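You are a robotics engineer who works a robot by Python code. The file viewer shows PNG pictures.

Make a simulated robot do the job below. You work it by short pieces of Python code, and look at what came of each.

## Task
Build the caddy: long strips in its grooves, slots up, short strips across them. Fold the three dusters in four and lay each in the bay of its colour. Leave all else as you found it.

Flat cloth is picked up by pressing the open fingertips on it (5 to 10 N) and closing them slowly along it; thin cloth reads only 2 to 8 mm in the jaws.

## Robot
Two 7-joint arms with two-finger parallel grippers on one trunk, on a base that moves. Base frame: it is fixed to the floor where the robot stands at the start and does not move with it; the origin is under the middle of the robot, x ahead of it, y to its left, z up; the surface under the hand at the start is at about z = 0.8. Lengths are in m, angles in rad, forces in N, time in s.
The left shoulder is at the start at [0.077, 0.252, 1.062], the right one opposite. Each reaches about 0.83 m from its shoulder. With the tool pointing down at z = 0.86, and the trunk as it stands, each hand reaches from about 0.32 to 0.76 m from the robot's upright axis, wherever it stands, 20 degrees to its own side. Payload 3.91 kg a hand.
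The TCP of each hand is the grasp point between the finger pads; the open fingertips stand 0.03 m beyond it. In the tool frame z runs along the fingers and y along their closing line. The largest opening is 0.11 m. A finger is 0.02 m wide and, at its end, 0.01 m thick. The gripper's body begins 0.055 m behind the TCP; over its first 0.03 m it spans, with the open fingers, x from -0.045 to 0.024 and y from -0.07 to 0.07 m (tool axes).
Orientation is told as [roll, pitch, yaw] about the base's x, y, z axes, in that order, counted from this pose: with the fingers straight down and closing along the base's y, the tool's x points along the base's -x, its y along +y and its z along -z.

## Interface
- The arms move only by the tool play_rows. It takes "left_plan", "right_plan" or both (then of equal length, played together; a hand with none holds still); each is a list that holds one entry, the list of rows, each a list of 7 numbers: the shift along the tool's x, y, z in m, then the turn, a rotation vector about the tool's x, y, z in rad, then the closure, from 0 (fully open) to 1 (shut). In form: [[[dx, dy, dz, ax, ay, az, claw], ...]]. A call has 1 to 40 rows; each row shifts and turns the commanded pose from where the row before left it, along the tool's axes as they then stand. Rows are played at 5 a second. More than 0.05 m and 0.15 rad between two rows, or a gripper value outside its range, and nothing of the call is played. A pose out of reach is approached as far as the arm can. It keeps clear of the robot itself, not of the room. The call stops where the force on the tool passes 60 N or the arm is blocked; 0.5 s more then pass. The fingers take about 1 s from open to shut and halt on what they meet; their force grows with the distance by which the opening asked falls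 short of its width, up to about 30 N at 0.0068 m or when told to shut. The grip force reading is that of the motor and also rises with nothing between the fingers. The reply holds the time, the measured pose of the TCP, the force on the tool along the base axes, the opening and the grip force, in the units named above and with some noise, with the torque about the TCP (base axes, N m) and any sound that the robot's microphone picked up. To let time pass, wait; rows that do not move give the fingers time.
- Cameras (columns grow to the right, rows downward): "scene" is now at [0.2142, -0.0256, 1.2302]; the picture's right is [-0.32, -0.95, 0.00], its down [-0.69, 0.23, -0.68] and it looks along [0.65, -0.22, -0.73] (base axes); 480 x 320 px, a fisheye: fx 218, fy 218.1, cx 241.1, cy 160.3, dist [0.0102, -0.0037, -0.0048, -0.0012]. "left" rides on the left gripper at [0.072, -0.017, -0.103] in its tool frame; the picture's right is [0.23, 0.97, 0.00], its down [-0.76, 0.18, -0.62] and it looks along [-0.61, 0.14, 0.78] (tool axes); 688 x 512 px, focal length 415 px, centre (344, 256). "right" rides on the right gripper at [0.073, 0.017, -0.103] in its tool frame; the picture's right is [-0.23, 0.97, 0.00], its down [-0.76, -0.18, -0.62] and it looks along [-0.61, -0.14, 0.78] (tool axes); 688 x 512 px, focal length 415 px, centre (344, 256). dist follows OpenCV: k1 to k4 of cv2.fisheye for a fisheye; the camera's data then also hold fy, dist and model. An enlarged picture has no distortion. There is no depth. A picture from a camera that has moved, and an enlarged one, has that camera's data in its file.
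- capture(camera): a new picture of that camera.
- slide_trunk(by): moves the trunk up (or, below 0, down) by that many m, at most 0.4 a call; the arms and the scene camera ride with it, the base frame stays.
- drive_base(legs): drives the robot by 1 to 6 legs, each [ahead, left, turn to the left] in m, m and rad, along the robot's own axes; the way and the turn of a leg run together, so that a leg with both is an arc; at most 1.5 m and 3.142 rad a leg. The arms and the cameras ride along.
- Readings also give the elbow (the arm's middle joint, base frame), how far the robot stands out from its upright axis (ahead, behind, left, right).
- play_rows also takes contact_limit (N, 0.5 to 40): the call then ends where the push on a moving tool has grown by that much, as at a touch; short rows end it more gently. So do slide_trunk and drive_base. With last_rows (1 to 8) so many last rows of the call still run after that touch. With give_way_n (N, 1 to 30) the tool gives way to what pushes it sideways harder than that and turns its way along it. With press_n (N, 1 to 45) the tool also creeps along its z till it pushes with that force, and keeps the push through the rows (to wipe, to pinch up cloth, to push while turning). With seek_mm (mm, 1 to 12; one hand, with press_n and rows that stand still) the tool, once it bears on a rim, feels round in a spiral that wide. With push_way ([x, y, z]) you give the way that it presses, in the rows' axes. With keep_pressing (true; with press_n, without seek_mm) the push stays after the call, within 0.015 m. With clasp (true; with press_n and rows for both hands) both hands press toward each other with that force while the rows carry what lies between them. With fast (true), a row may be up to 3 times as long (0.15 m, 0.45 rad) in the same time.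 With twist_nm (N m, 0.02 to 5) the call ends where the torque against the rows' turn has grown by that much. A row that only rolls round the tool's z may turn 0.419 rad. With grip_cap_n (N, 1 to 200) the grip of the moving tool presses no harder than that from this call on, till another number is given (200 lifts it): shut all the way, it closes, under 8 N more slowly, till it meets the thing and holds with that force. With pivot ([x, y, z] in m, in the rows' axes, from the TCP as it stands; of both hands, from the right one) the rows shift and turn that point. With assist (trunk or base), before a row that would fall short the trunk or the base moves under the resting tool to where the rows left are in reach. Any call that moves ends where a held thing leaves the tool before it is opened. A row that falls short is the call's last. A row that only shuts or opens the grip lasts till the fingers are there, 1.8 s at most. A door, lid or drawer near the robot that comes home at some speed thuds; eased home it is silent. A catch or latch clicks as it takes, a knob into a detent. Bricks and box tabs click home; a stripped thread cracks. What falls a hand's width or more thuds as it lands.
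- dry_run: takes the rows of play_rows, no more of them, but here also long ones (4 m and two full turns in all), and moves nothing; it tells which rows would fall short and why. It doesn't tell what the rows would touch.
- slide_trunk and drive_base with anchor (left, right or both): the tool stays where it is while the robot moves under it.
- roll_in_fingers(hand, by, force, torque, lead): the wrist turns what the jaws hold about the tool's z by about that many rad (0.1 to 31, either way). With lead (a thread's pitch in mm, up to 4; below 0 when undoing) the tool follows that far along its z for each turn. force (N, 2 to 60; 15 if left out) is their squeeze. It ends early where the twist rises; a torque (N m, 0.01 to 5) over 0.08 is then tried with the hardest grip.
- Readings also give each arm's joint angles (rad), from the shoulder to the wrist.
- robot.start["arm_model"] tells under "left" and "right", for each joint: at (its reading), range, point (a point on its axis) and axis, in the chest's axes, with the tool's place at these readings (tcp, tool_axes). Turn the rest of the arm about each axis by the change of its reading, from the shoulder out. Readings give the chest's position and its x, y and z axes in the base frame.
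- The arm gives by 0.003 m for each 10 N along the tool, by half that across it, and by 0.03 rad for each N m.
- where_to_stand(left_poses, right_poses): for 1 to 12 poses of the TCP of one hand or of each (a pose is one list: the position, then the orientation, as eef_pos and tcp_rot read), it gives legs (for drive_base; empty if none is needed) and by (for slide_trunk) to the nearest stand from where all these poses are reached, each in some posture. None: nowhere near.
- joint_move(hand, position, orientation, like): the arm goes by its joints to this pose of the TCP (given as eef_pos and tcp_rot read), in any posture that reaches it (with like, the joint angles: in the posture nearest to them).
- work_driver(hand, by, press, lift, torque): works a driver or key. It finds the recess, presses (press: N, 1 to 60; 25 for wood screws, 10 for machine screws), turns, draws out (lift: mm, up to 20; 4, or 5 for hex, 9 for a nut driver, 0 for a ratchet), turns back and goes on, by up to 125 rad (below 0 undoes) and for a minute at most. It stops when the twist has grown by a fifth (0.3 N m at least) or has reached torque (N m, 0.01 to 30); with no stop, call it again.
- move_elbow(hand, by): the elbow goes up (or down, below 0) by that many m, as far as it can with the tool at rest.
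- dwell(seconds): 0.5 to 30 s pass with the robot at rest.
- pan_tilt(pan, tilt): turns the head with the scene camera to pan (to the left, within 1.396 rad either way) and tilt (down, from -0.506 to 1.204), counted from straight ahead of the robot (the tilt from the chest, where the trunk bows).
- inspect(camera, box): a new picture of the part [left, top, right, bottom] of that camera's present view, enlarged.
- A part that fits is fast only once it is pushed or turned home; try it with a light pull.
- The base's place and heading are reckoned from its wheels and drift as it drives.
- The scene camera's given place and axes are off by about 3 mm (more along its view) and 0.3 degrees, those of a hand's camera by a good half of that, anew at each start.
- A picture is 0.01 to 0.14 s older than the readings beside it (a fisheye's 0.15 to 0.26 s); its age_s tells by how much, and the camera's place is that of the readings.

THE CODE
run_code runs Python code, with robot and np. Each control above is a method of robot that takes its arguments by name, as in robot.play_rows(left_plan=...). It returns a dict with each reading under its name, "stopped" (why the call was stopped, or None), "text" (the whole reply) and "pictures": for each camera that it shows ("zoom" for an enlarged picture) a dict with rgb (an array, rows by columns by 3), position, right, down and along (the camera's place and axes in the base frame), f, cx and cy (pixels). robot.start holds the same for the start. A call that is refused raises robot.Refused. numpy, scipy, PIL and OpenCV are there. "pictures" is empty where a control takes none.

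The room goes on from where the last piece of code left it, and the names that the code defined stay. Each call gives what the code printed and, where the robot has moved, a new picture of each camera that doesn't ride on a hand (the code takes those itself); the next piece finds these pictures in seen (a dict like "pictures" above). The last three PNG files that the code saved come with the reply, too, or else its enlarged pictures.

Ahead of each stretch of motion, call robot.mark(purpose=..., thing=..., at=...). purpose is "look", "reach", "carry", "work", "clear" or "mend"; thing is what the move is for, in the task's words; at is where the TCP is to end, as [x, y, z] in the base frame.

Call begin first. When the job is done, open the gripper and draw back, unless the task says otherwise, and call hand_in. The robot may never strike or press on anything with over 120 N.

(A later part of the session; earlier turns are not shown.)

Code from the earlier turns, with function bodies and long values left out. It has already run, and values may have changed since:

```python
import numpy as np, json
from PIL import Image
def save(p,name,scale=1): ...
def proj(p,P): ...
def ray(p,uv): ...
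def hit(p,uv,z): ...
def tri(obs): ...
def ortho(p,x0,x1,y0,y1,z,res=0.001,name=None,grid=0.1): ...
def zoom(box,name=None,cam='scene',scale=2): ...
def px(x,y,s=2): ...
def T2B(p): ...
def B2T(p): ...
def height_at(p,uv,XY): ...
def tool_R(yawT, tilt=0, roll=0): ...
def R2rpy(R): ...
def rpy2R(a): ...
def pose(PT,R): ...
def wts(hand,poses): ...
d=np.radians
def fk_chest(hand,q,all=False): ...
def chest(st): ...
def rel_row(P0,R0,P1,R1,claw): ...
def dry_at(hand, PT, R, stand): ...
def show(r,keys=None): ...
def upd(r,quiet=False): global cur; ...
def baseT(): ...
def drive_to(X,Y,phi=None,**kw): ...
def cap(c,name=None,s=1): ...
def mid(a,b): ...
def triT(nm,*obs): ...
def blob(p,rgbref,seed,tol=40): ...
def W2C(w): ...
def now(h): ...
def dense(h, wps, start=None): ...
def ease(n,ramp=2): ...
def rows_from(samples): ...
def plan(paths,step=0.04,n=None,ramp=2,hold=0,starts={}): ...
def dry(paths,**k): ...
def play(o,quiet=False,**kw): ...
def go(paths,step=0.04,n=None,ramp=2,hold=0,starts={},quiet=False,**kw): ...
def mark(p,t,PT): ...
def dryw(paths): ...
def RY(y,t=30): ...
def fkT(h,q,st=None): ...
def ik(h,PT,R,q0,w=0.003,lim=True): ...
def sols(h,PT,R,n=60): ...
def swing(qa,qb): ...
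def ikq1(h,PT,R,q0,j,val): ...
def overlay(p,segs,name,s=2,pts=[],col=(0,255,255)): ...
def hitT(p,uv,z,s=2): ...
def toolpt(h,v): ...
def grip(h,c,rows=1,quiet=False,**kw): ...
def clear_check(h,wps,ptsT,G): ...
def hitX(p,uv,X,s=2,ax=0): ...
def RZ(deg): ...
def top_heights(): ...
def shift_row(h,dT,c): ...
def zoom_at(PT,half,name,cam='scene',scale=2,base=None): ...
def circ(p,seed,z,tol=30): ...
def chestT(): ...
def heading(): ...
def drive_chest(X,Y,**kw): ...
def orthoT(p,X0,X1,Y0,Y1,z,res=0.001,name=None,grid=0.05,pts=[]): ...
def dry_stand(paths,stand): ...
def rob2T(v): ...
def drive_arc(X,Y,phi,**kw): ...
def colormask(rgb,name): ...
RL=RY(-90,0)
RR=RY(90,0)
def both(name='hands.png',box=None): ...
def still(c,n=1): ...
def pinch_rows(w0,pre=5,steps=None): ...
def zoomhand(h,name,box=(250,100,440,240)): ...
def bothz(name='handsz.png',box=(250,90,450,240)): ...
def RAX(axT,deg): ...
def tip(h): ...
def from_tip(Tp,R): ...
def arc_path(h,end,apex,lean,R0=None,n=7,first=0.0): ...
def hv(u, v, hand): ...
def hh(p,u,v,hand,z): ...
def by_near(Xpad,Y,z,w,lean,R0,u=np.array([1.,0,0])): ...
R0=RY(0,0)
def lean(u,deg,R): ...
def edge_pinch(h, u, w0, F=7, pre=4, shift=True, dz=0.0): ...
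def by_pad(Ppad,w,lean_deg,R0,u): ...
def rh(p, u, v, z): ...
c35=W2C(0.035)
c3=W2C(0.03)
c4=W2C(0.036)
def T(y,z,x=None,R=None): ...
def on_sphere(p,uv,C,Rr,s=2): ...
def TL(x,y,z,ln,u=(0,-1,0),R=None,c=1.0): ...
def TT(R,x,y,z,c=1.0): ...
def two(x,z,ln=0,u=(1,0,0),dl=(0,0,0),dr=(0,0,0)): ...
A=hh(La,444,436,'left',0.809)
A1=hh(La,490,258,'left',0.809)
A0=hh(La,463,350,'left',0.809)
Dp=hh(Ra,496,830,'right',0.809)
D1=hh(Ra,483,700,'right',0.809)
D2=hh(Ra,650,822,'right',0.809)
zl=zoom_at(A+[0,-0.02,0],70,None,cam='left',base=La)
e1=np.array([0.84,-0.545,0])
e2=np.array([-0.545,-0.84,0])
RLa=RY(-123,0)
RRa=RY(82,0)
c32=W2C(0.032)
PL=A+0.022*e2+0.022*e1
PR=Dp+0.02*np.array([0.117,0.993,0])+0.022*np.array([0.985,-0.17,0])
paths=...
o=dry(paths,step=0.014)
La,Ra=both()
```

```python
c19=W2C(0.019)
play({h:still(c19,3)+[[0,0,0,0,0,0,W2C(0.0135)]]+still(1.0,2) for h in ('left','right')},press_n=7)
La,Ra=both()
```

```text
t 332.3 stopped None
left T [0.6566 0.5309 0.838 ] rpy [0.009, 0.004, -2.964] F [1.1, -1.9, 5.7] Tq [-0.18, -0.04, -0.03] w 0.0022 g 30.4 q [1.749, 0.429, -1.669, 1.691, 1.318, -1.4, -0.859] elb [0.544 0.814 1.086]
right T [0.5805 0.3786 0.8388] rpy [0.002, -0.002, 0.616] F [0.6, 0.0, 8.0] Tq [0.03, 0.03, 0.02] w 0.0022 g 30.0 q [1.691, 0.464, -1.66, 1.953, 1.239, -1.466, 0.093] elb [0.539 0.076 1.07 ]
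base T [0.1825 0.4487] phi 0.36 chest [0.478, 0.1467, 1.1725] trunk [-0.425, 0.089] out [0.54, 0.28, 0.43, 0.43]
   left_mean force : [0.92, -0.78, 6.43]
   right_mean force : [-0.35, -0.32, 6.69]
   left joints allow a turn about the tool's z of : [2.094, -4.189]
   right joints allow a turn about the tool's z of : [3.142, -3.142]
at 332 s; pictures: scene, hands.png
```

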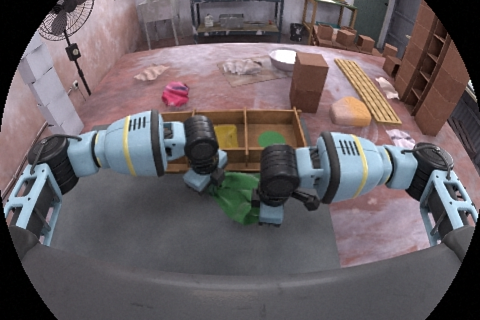

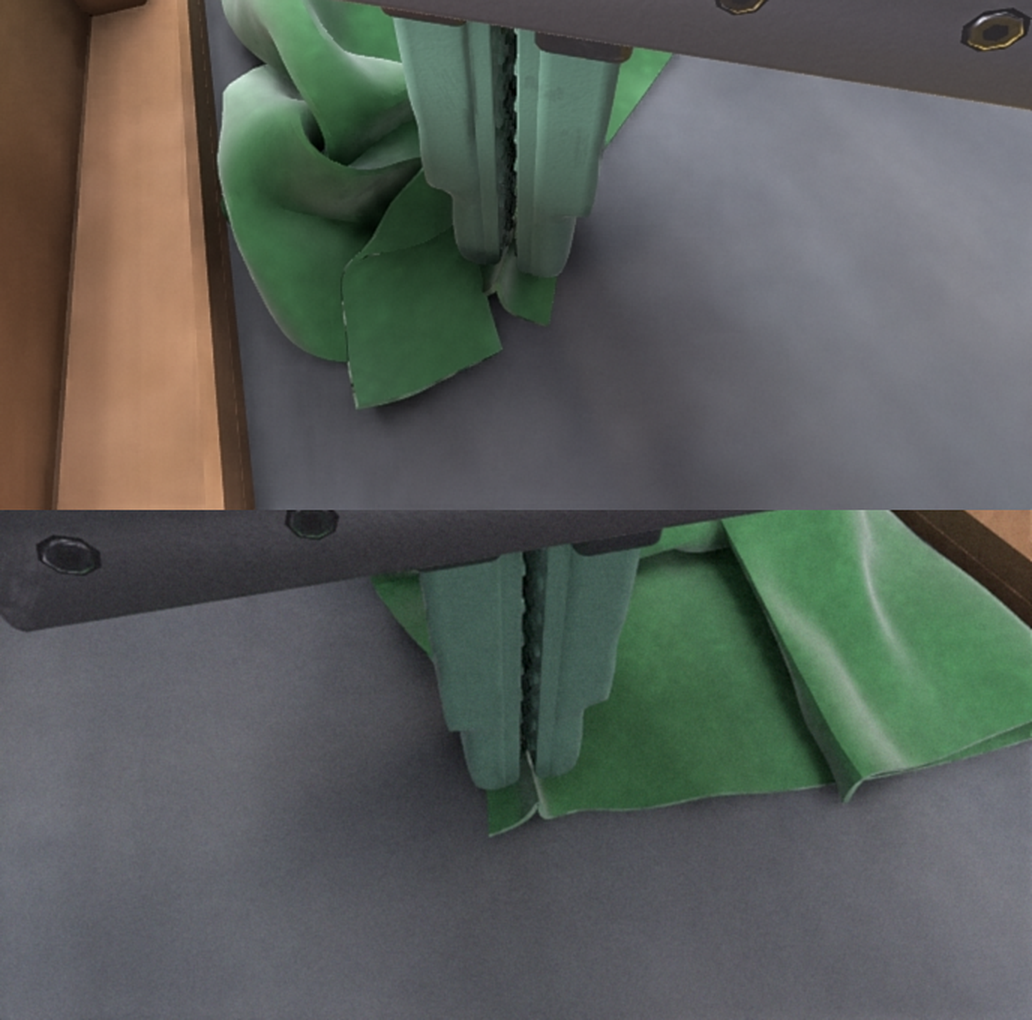

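```python
paths={'left':[TT(RLa,0.65,0.532,0.83),TT(RY(-108,0),0.595,0.545,0.87),TT(RY(-94,0),0.53,0.556,0.97),TT(RL,0.485,0.56,1.078)],
       'right':[TT(RRa,0.578,0.376,0.83),TT(RY(86,0),0.555,0.36,0.87),TT(RR,0.52,0.352,0.97),TT(RR,0.485,0.35,1.078)]}
o=dry(paths,step=0.02)
mark('work','green duster',paths['right'][-1][0])
play(o)
La,Ra=both()
z1=zoom([140,150,340,300],'z1.png')
```

```text
rows 19
every row is in reach
t 337.2 stopped None
left T [0.4865 0.5581 1.1061] rpy [-0.005, 0.002, -2.382] F [0.4, 0.6, -0.1] Tq [-0.07, 0.05, -0.04] w 0.0022 g 30.4 q [2.173, 0.567, -1.267, 2.307, 1.967, -1.756, 0.229] elb [0.528 0.856 1.228]
right T [0.4849 0.3501 1.1055] rpy [-0.001, 0.0, 0.752] F [0.0, -0.4, -0.1] Tq [0.05, 0.02, -0.02] w 0.0021 g 29.6 q [2.208, 0.543, -1.3, 2.304, 1.969, -1.721, 0.255] elb [0.533 0.051 1.238]
base T [0.1825 0.4487] phi 0.36 chest [0.4782, 0.1464, 1.1733] trunk [-0.425, 0.089] out [0.42, 0.28, 0.48, 0.46]
   left joints allow a turn about the tool's z of : [3.316, -3.142]
   right joints allow a turn about the tool's z of : [3.142, -3.316]
at 339 s; pictures: scene, hands.png, z1.png
```

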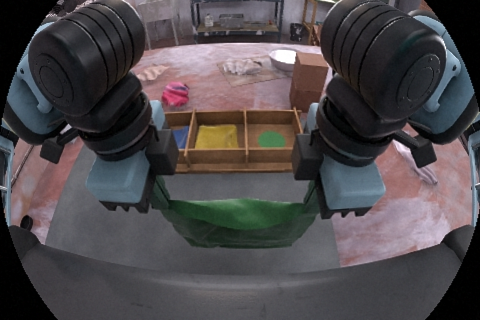

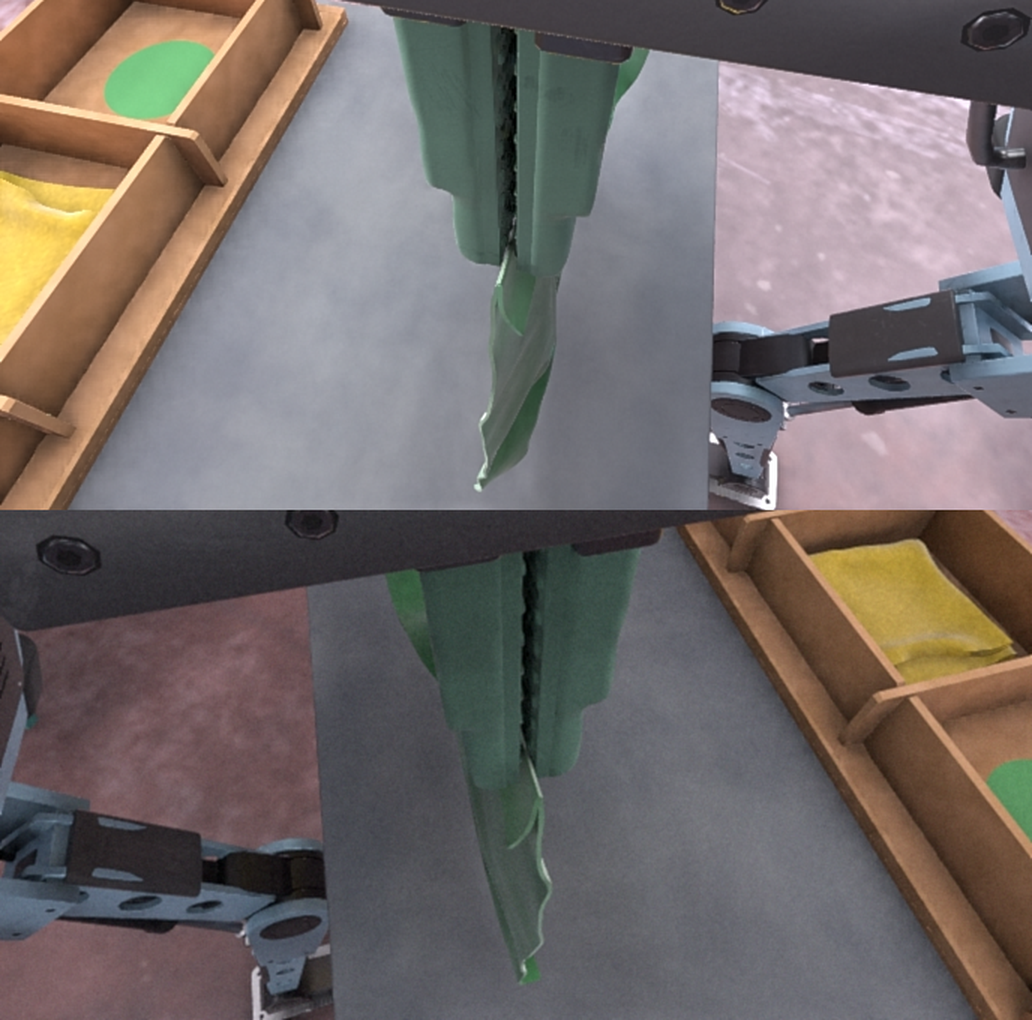

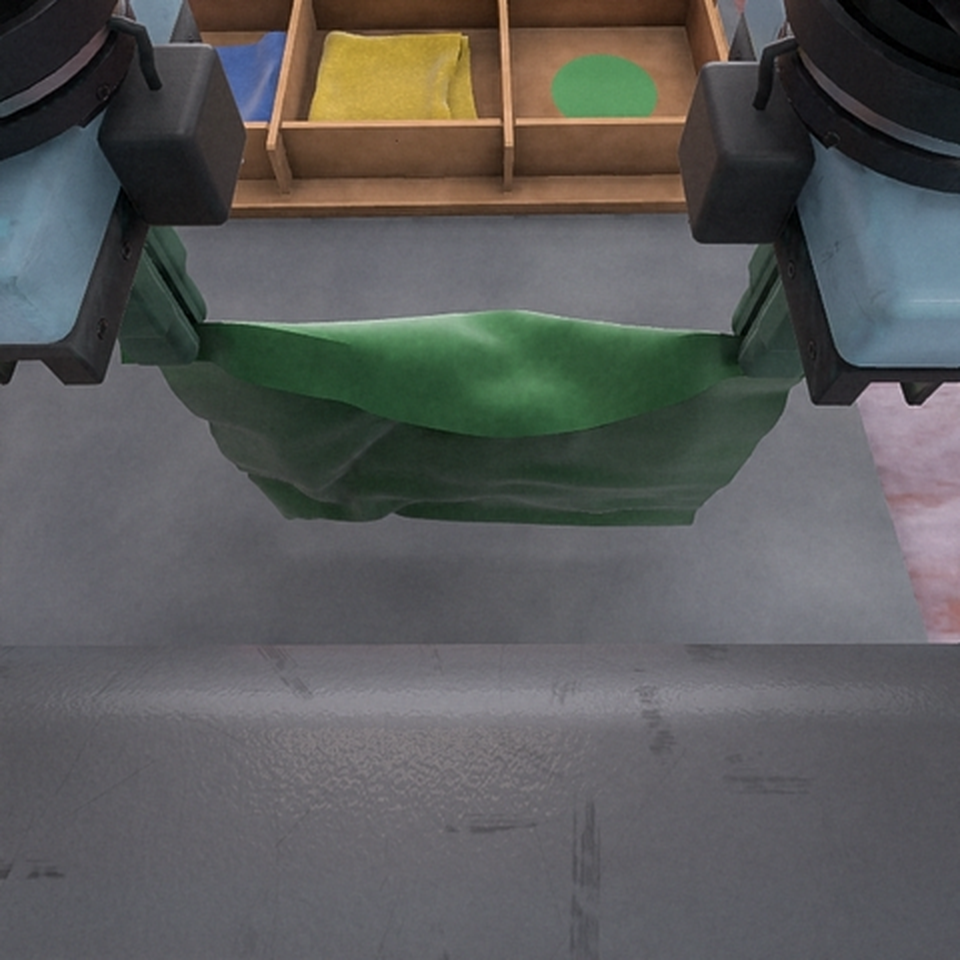

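```python
YL,YR=0.5625,0.3455
pts=[(0.472,1.062),(0.47,1.046),(0.505,1.034),(0.545,1.023),(0.585,1.007),(0.63,0.985),(0.672,0.956),(0.70,0.922)]
paths={h:[two(*p)[h] for p in pts] for h in ('left','right')}
o=dry(paths,step=0.017)
mark('work','green duster',paths['right'][-1][0])
play(o)
La,Ra=both()
z1=zoom([170,140,310,275],'z1.png')
```

```text
rows 21
every row is in reach
t 344.6 stopped None
left T [0.6996 0.5627 0.9508] rpy [0.002, 0.0, -2.384] F [0.5, 0.1, 0.0] Tq [-0.01, 0.07, -0.05] w 0.0022 g 29.5 q [1.895, 0.485, -1.511, 1.639, 1.487, -1.59, -0.424] elb [0.546 0.83  1.137]
right T [0.6999 0.3469 0.9515] rpy [-0.002, 0.0, 0.759] F [0.0, -0.1, -0.2] Tq [0.02, 0.01, -0.02] w 0.0022 g 29.8 q [1.923, 0.464, -1.548, 1.632, 1.51, -1.567, -0.403] elb [0.553 0.075 1.144]
base T [0.1825 0.4487] phi 0.36 chest [0.4784, 0.1463, 1.1724] trunk [-0.425, 0.089] out [0.57, 0.28, 0.45, 0.44]
   left joints allow a turn about the tool's z of : [2.443, -3.491]
   right joints allow a turn about the tool's z of : [3.316, -2.443]
at 345 s; pictures: scene, hands.png, z1.png
```

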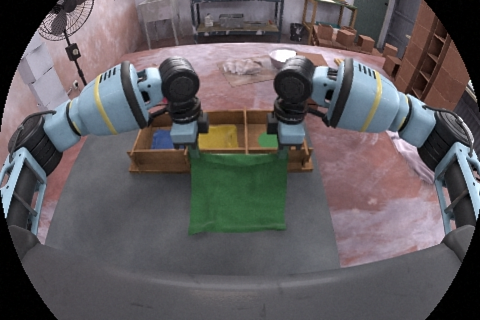

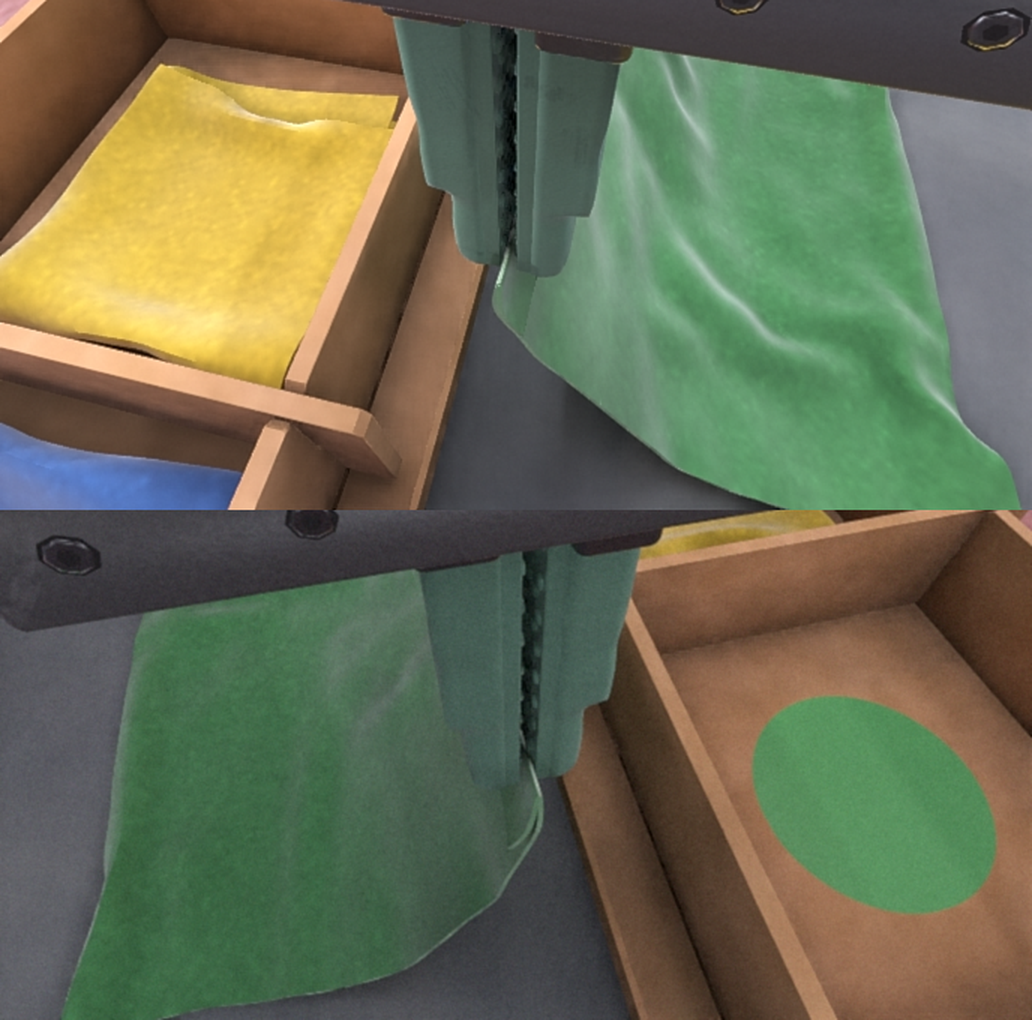

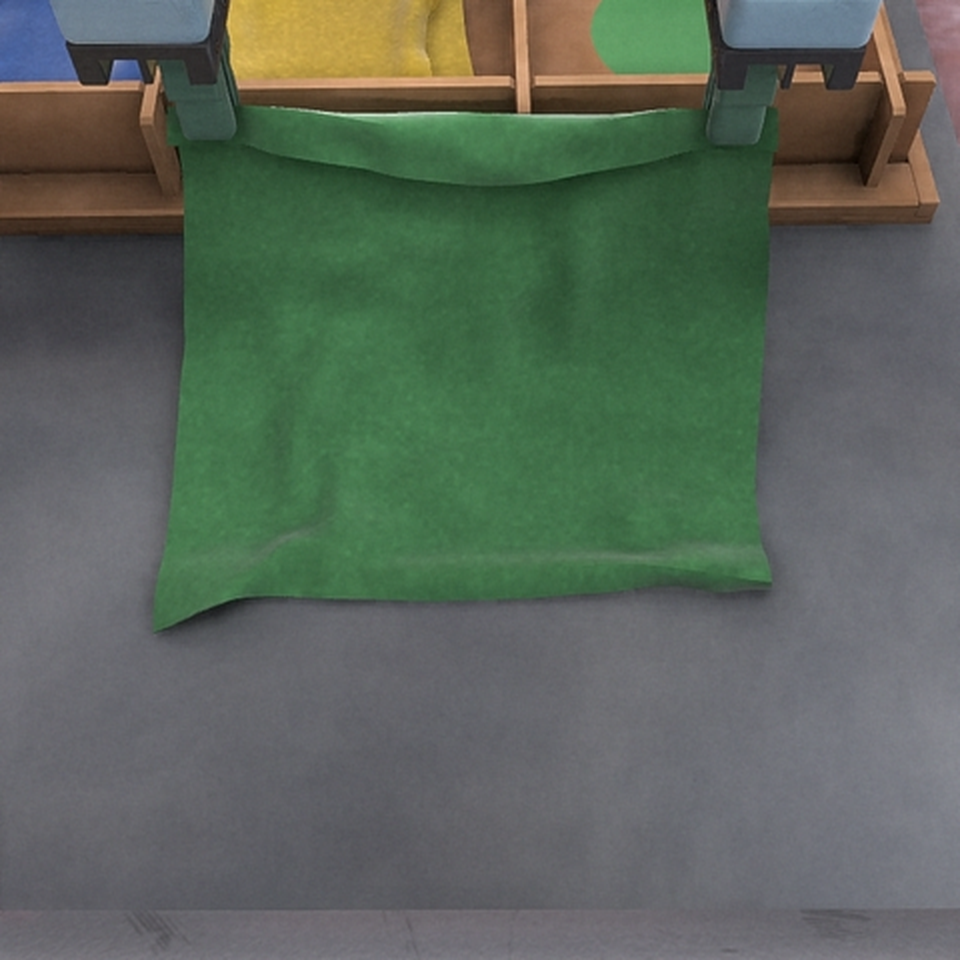

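```python
for nm,(u,v),z in [('L corner',(155,632),0.809),('hem',(235,597),0.811),('hem',(400,600),0.811),('hem',(550,596),0.811),('hem',(680,586),0.811),('R corner',(772,586),0.811),('Lside',(182,380),0.812),('Rside',(758,430),0.812)]:
    print('S',nm,hitT(z1,(u,v),z).round(4))
for uv in [(108,860),(128,700),(65,1012)]: print('R',hh(Ra,*uv,'right',0.811).round(4))
for uv in [(947,350),(905,150),(1020,505)]: print('L',hh(La,*uv,'left',0.811).round(4))
z2=zoom([255,208,295,248],'z2.png')
z3=zoom([184,210,224,250],'z3.png')
Image.fromarray(Ra['rgb'][::-1,::-1]).resize((1032,768),Image.LANCZOS).save('r.png')
```

```text
S L corner [0.5319 0.582  0.809 ]
S hem [0.5453 0.5516 0.811 ]
S hem [0.5444 0.4852 0.811 ]
S hem [0.5463 0.4249 0.811 ]
S hem [0.5506 0.3723 0.811 ]
S R corner [0.5508 0.3351 0.811 ]
S Lside [0.6423 0.5873 0.812 ]
S Rside [0.6191 0.3325 0.812 ]
R [0.5465 0.3911 0.811 ]
R [0.543  0.4672 0.811 ]
R [0.5411 0.34   0.811 ]
L [0.5378 0.5162 0.811 ]
L [0.5388 0.4173 0.811 ]
L [0.5239 0.5662 0.811 ]
at 345 s; pictures: z2.png, z3.png, r.png
```

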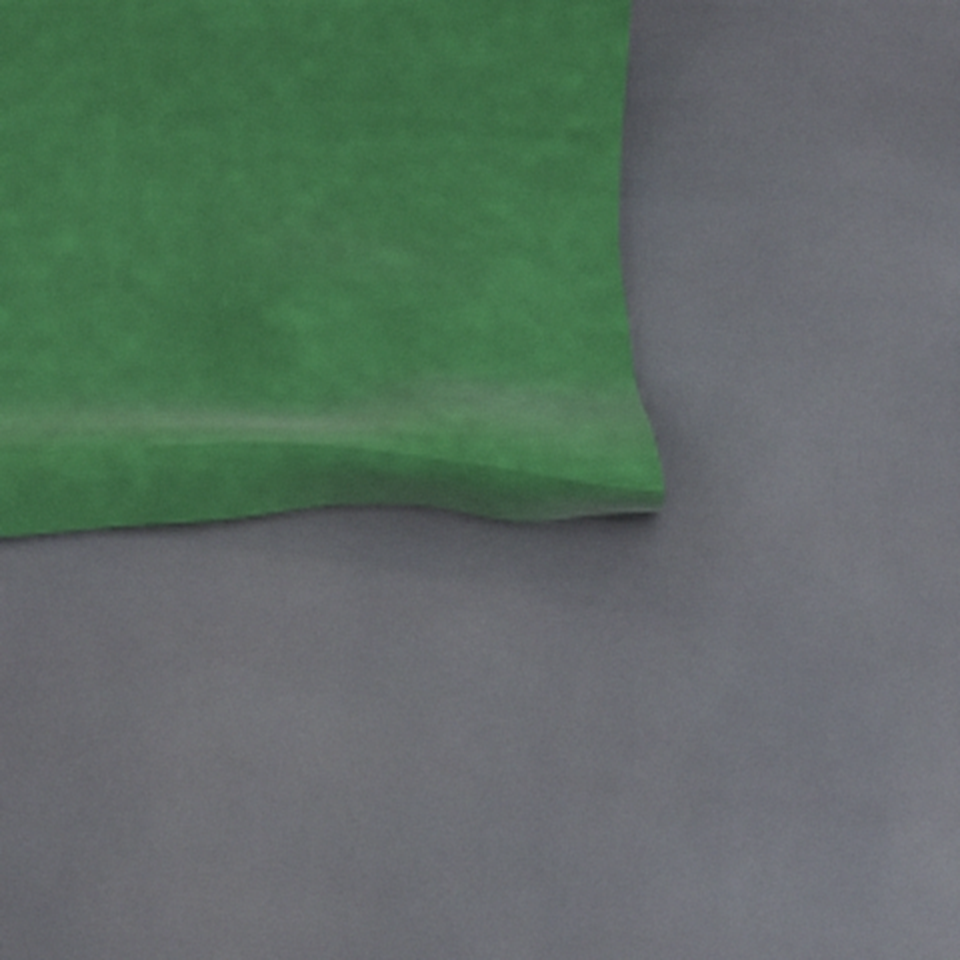

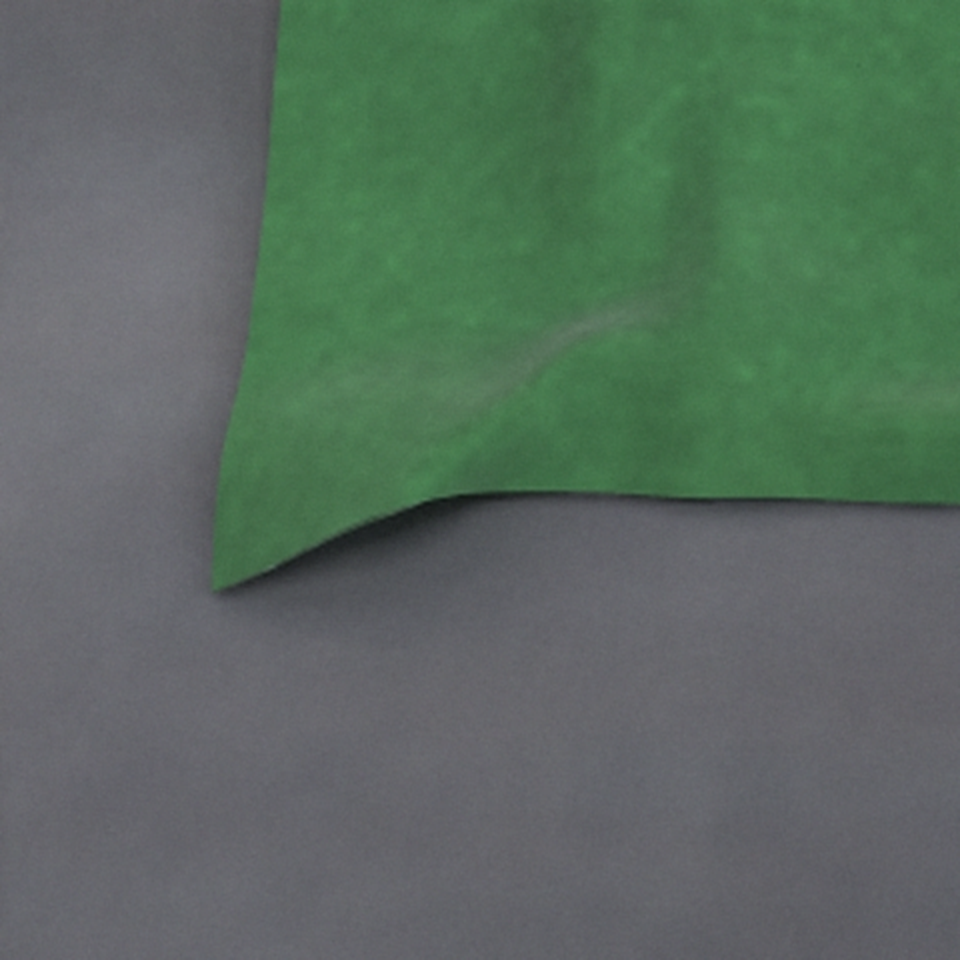

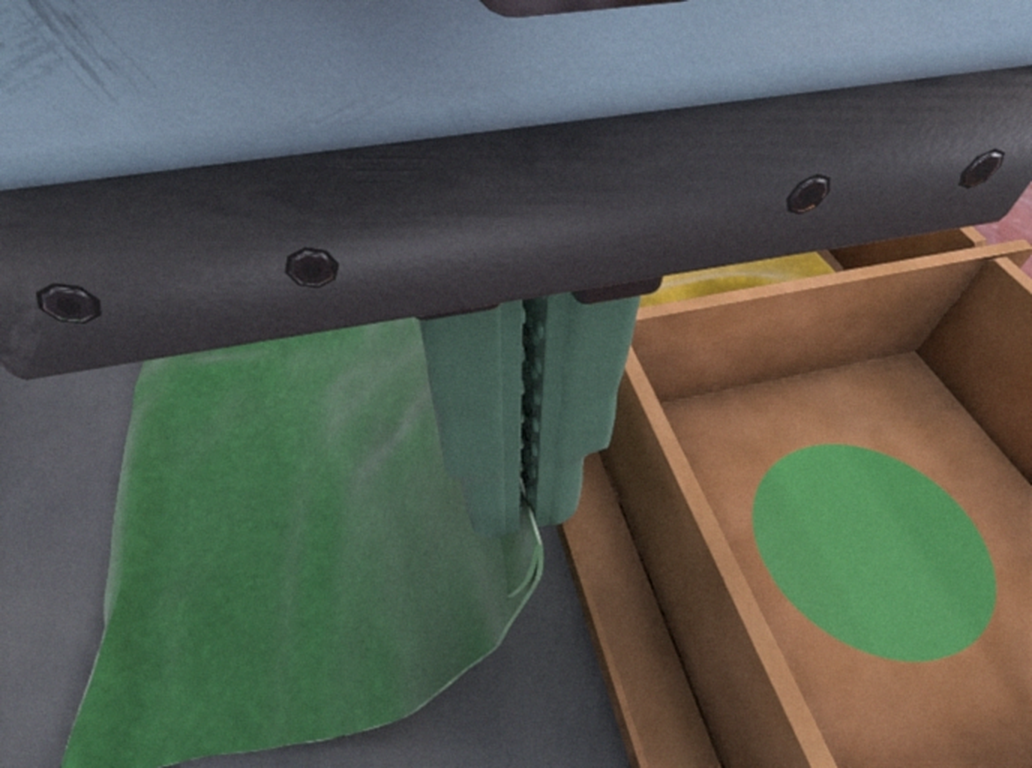

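```python
YL,YR=0.564,0.348
pts=[(0.68,0.917,0),(0.655,0.91,0),(0.62,0.895,3),(0.59,0.868,6),(0.57,0.84,9),(0.563,0.818,10)]
paths={h:[two(x,z,ln,u=(-1,0,0))[h] for x,z,ln in pts] for h in ('left','right')}
o=dry(paths,step=0.016)
mark('work','green duster',paths['right'][-1][0])
play(o)
La,Ra=both()
z1=zoom([170,160,310,275],'z1.png')
```

```text
rows 13
every row is in reach
t 348.5 stopped None
left T [0.5569 0.5645 0.8487] rpy [0.166, 0.002, -2.388] F [-0.2, 0.2, 0.4] Tq [0.0, 0.01, -0.03] w 0.0022 g 30.0 q [1.695, 0.618, -1.698, 2.211, 1.028, -1.492, 0.063] elb [0.513 0.87  1.075]
right T [0.5571 0.3472 0.8483] rpy [-0.169, 0.002, 0.759] F [-0.6, 0.1, 1.1] Tq [0.02, -0.04, 0.0] w 0.0022 g 29.9 q [1.735, 0.572, -1.744, 2.196, 1.04, -1.471, 0.115] elb [0.527 0.043 1.083]
base T [0.1825 0.4487] phi 0.36 chest [0.4786, 0.146, 1.1715] trunk [-0.425, 0.089] out [0.42, 0.28, 0.49, 0.47]
   left joints allow a turn about the tool's z of : [3.491, -3.316]
   right joints allow a turn about the tool's z of : [3.316, -3.491]
at 348 s; pictures: scene, hands.png, z1.png
```

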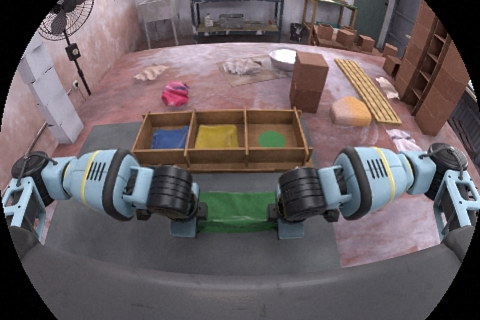

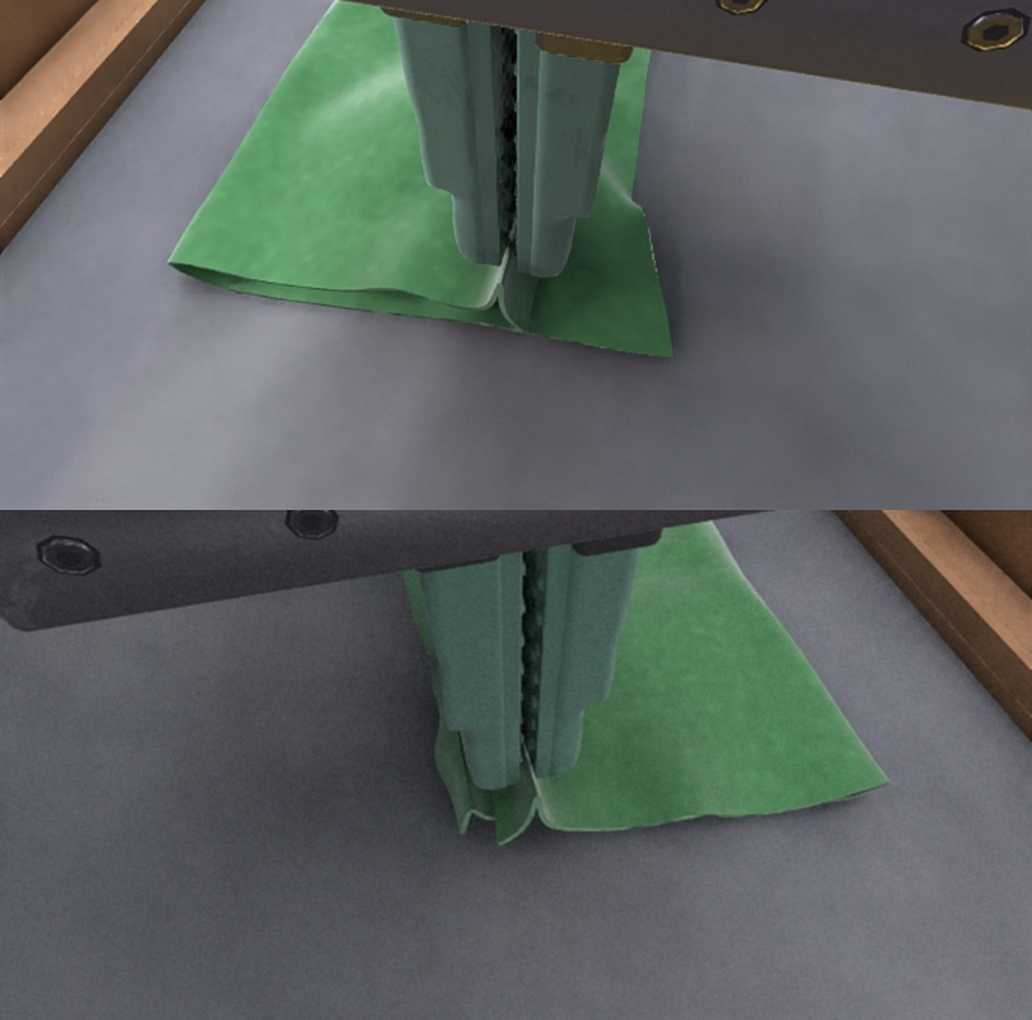

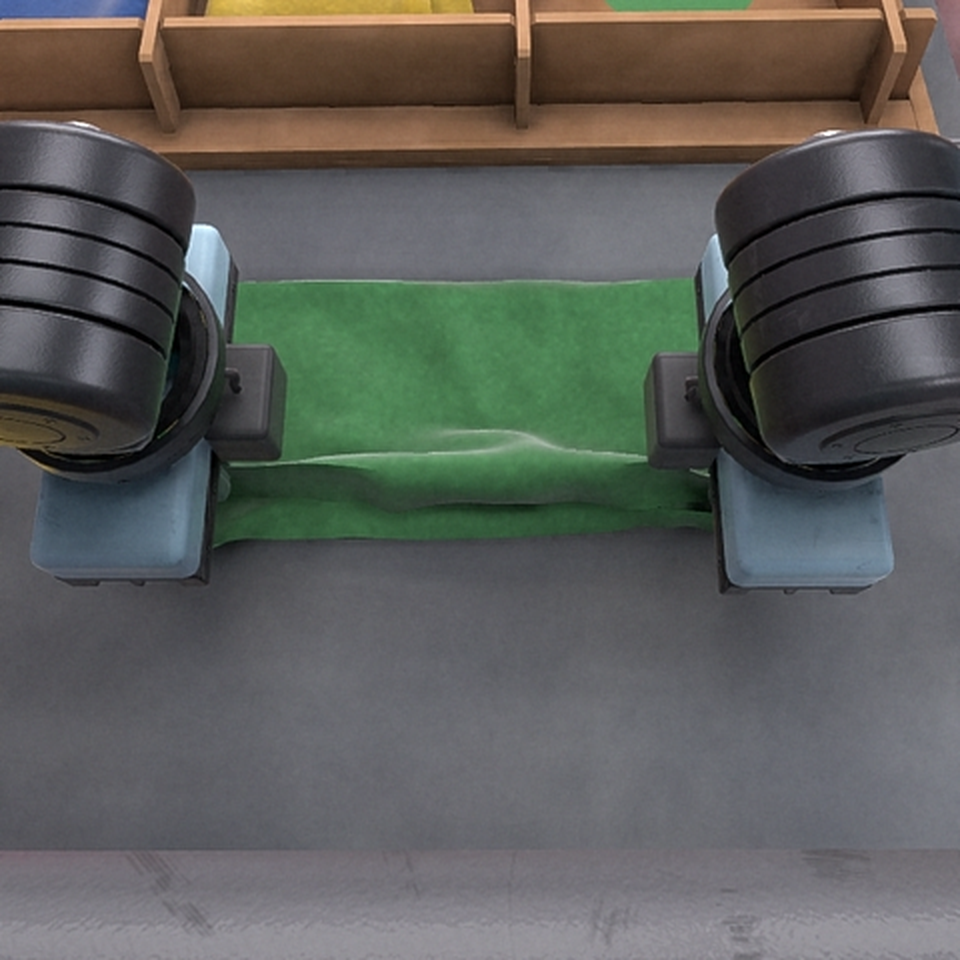

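```python
mark('clear','green duster',[0.54,0.348,0.88])
rows={h:[shift_row(h,[-ex,0,-0.001],1.0),shift_row(h,[-0.007,0,-0.001],W2C(0.016)),shift_row(h,[-0.009,0,0],c3),shift_row(h,[-0.008,0,0.002],c3),shift_row(h,[-0.003,0,0.007],c3)] for h,ex in (('left',0.009),('right',0.002))}
play(rows,quiet=True)
Pl,Rl=now('left'); Pr,Rr=now('right')
PRp=np.array([0.597,0.343,0.885])
mark('reach','green duster',PRp)
paths={'left':[(Pl+[0,0,0.03],Rl,c3),([0.54,0.65,0.93],RL,c35),([0.55,0.78,0.96],RL,c35)],
       'right':[(Pr+[0,0,0.03],Rr,c3),([0.56,0.345,0.90],RY(50,0),c4),(PRp,R0,c4)]}
o=dry(paths,step=0.035); play(o)
pr=cap('right'); Image.fromarray(pr['rgb'][:340][::-1,::-1]).resize((1376,680),Image.LANCZOS).save('r.png')
z1=zoom([170,160,310,275],'z1.png')
```

```text
rows 17
every row is in reach
t 353.7 stopped None
left T [0.5496 0.7803 0.9603] rpy [0.004, -0.002, -2.383] F [0.1, 0.5, 0.1] Tq [-0.06, 0.02, -0.01] w 0.0357 g 0.1 q [1.874, 1.319, -1.492, 2.288, 1.527, -1.562, -0.606] elb [0.349 1.015 1.153]
right T [0.5971 0.3425 0.886 ] rpy [0.002, -0.005, -0.815] F [-0.1, -0.1, 0.1] Tq [0.0, 0.0, 0.01] w 0.0356 g 0.2 q [1.672, 0.574, -1.484, 2.014, 1.286, -1.602, 1.429] elb [0.524 0.042 1.074]
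base T [0.1825 0.4487] phi 0.36 chest [0.4784, 0.1461, 1.1721] trunk [-0.425, 0.089] out [0.46, 0.28, 0.64, 0.47]
   left joints allow a turn about the tool's z of : [2.269, -3.491]
   right joints allow a turn about the tool's z of : [1.745, -4.363]
at 354 s; pictures: scene, r.png, z1.png
```

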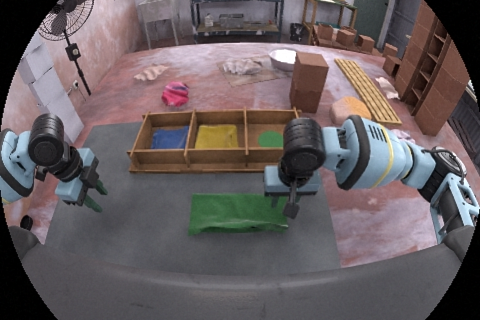

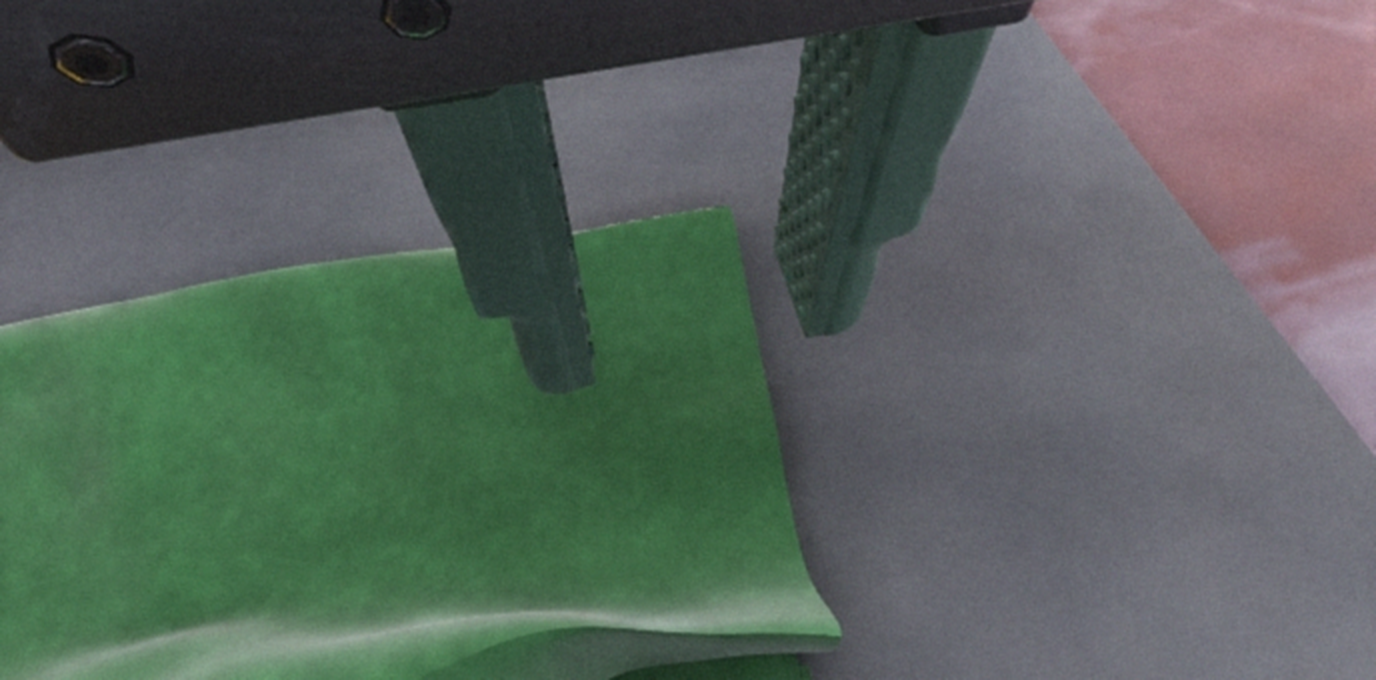

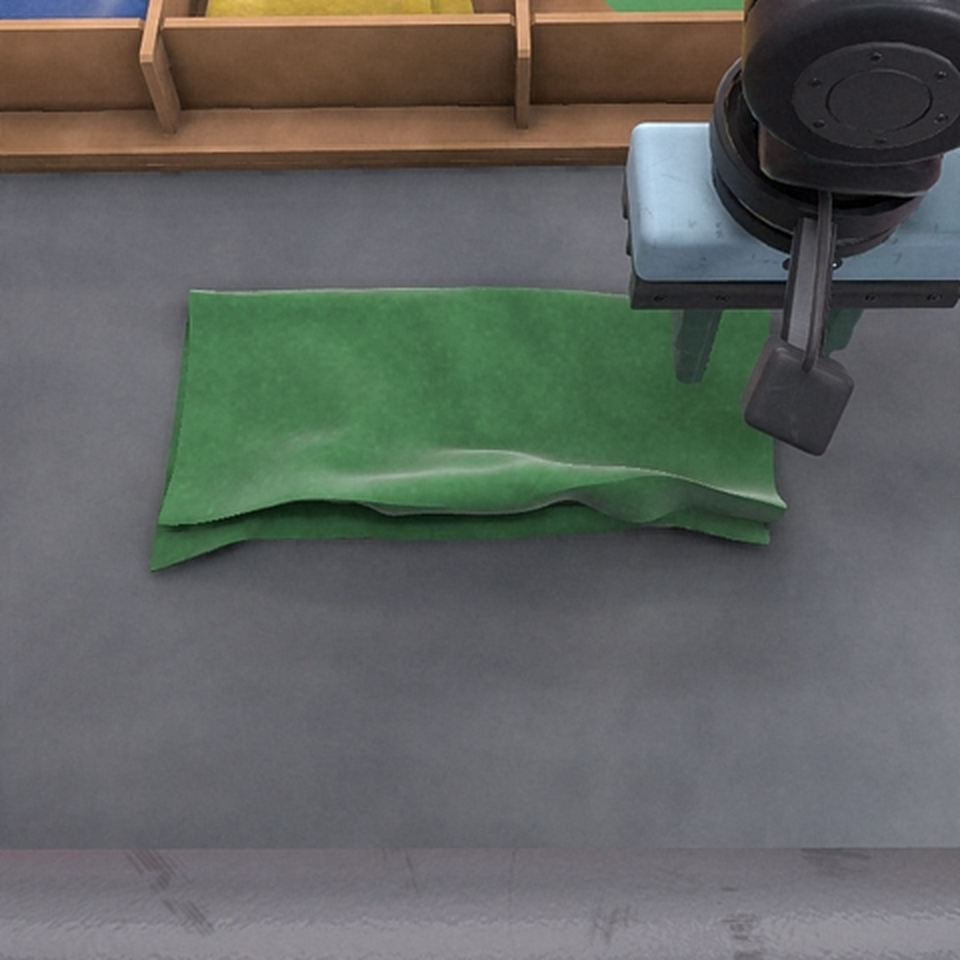

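```python
for nm,(u,v),z in [('far-left',(190,291),0.812),('top-left',(160,524),0.813),('low-left',(151,570),0.809),('low mid',(450,540),0.81),('top mid',(450,515),0.813),('top-right',(785,512),0.818),('low-right',(768,543),0.81),('far mid',(450,288),0.813)]:
    print('S',nm,hitT(z1,(u,v),z).round(4))
for nm,(u,v) in [('far corner',(733,208)),('edge',(760,350)),('edge',(780,450)),('edge',(800,550)),('hook',(841,635))]:
    print(nm,rh(pr,u,v,0.811).round(4))
z2=zoom([240,200,300,250],'z2.png')
z3=zoom([184,200,244,250],'z3.png')
```

```text
S far-left [0.6561 0.5857 0.812 ]
S top-left [0.549  0.5818 0.813 ]
S low-left [0.5321 0.5834 0.809 ]
S low mid [0.5442 0.4651 0.81  ]
S top mid [0.5532 0.4653 0.813 ]
S top-right [0.5532 0.3309 0.818 ]
S low-right [0.5436 0.3376 0.81  ]
S far mid [0.6576 0.4676 0.813 ]
far corner [0.6459 0.3199 0.811 ]
edge [0.6049 0.3245 0.811 ]
edge [0.5813 0.3269 0.811 ]
edge [0.5611 0.329  0.811 ]
hook [0.545  0.3262 0.811 ]
at 354 s; pictures: z2.png, z3.png
```

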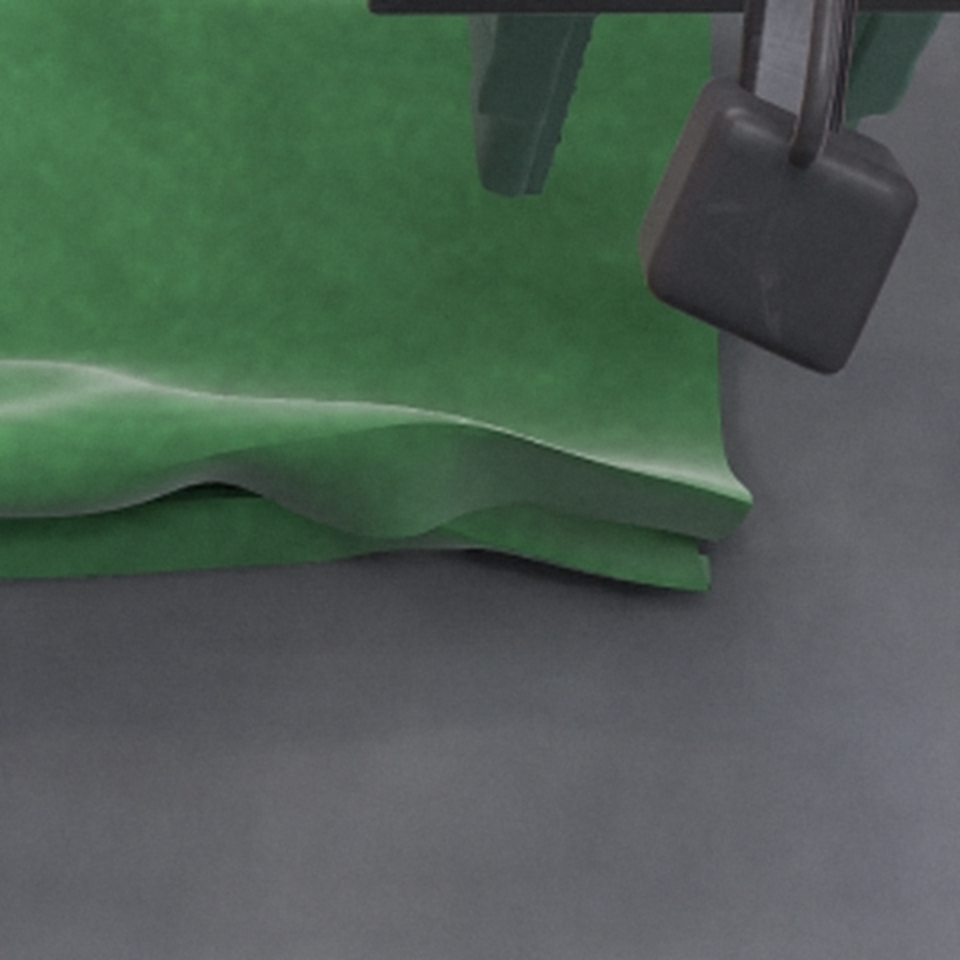

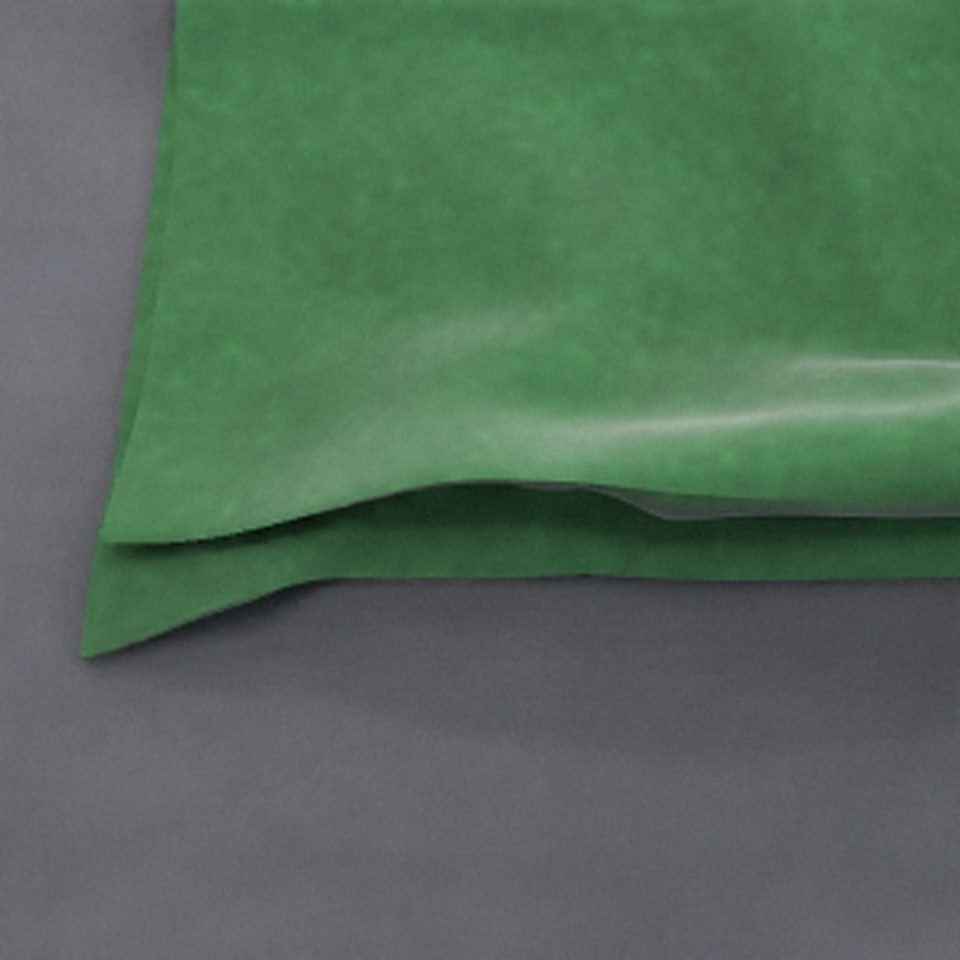

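```python
Ry=RY(-5,0); uE=np.array([np.sin(d(5)),np.cos(d(5)),0])
Pp,Rp,cp=by_pad([0.584,0.3242,0.8125],0.038,-2.5,Ry,uE)
mark('reach','green duster',Pp)
go({'right':[(Pp+[0,0,0.015],Rp,cp),(Pp,Rp,cp)]},step=0.015,quiet=True)
r=play({'right':edge_pinch('right',uE,0.038,dz=-0.002)+still(1.0,1)},press_n=7)
pr=cap('right'); Image.fromarray(pr['rgb'][:340][::-1,::-1]).resize((1376,680),Image.LANCZOS).save('r.png')
z1=zoom([170,160,310,275],'z1.png')
```

```text
t 357.5 stopped None
left T [0.5495 0.7797 0.9602] rpy [0.004, -0.002, -2.383] F [0.1, 0.0, 0.0] Tq [0.01, 0.0, -0.01] w 0.0357 g 0.0 q [1.874, 1.318, -1.492, 2.288, 1.525, -1.562, -0.604] elb [0.349 1.015 1.153]
right T [0.5865 0.3578 0.8388] rpy [0.039, 0.002, -0.899] F [-3.9, -2.6, 6.2] Tq [-0.03, 0.08, 0.02] w 0.0045 g 26.8 q [1.567, 0.546, -1.513, 1.981, 1.178, -1.527, 1.515] elb [0.516 0.05  1.042]
base T [0.1825 0.4487] phi 0.36 chest [0.478, 0.1461, 1.1721] trunk [-0.425, 0.089] out [0.45, 0.28, 0.63, 0.46]
   left_mean force : [0.02, -0.02, -0.07]
   right_mean force : [-4.14, -3.13, 7.08]
   right joints allow a turn about the tool's z of : [1.745, -4.538]
at 358 s; pictures: scene, r.png, z1.png
```

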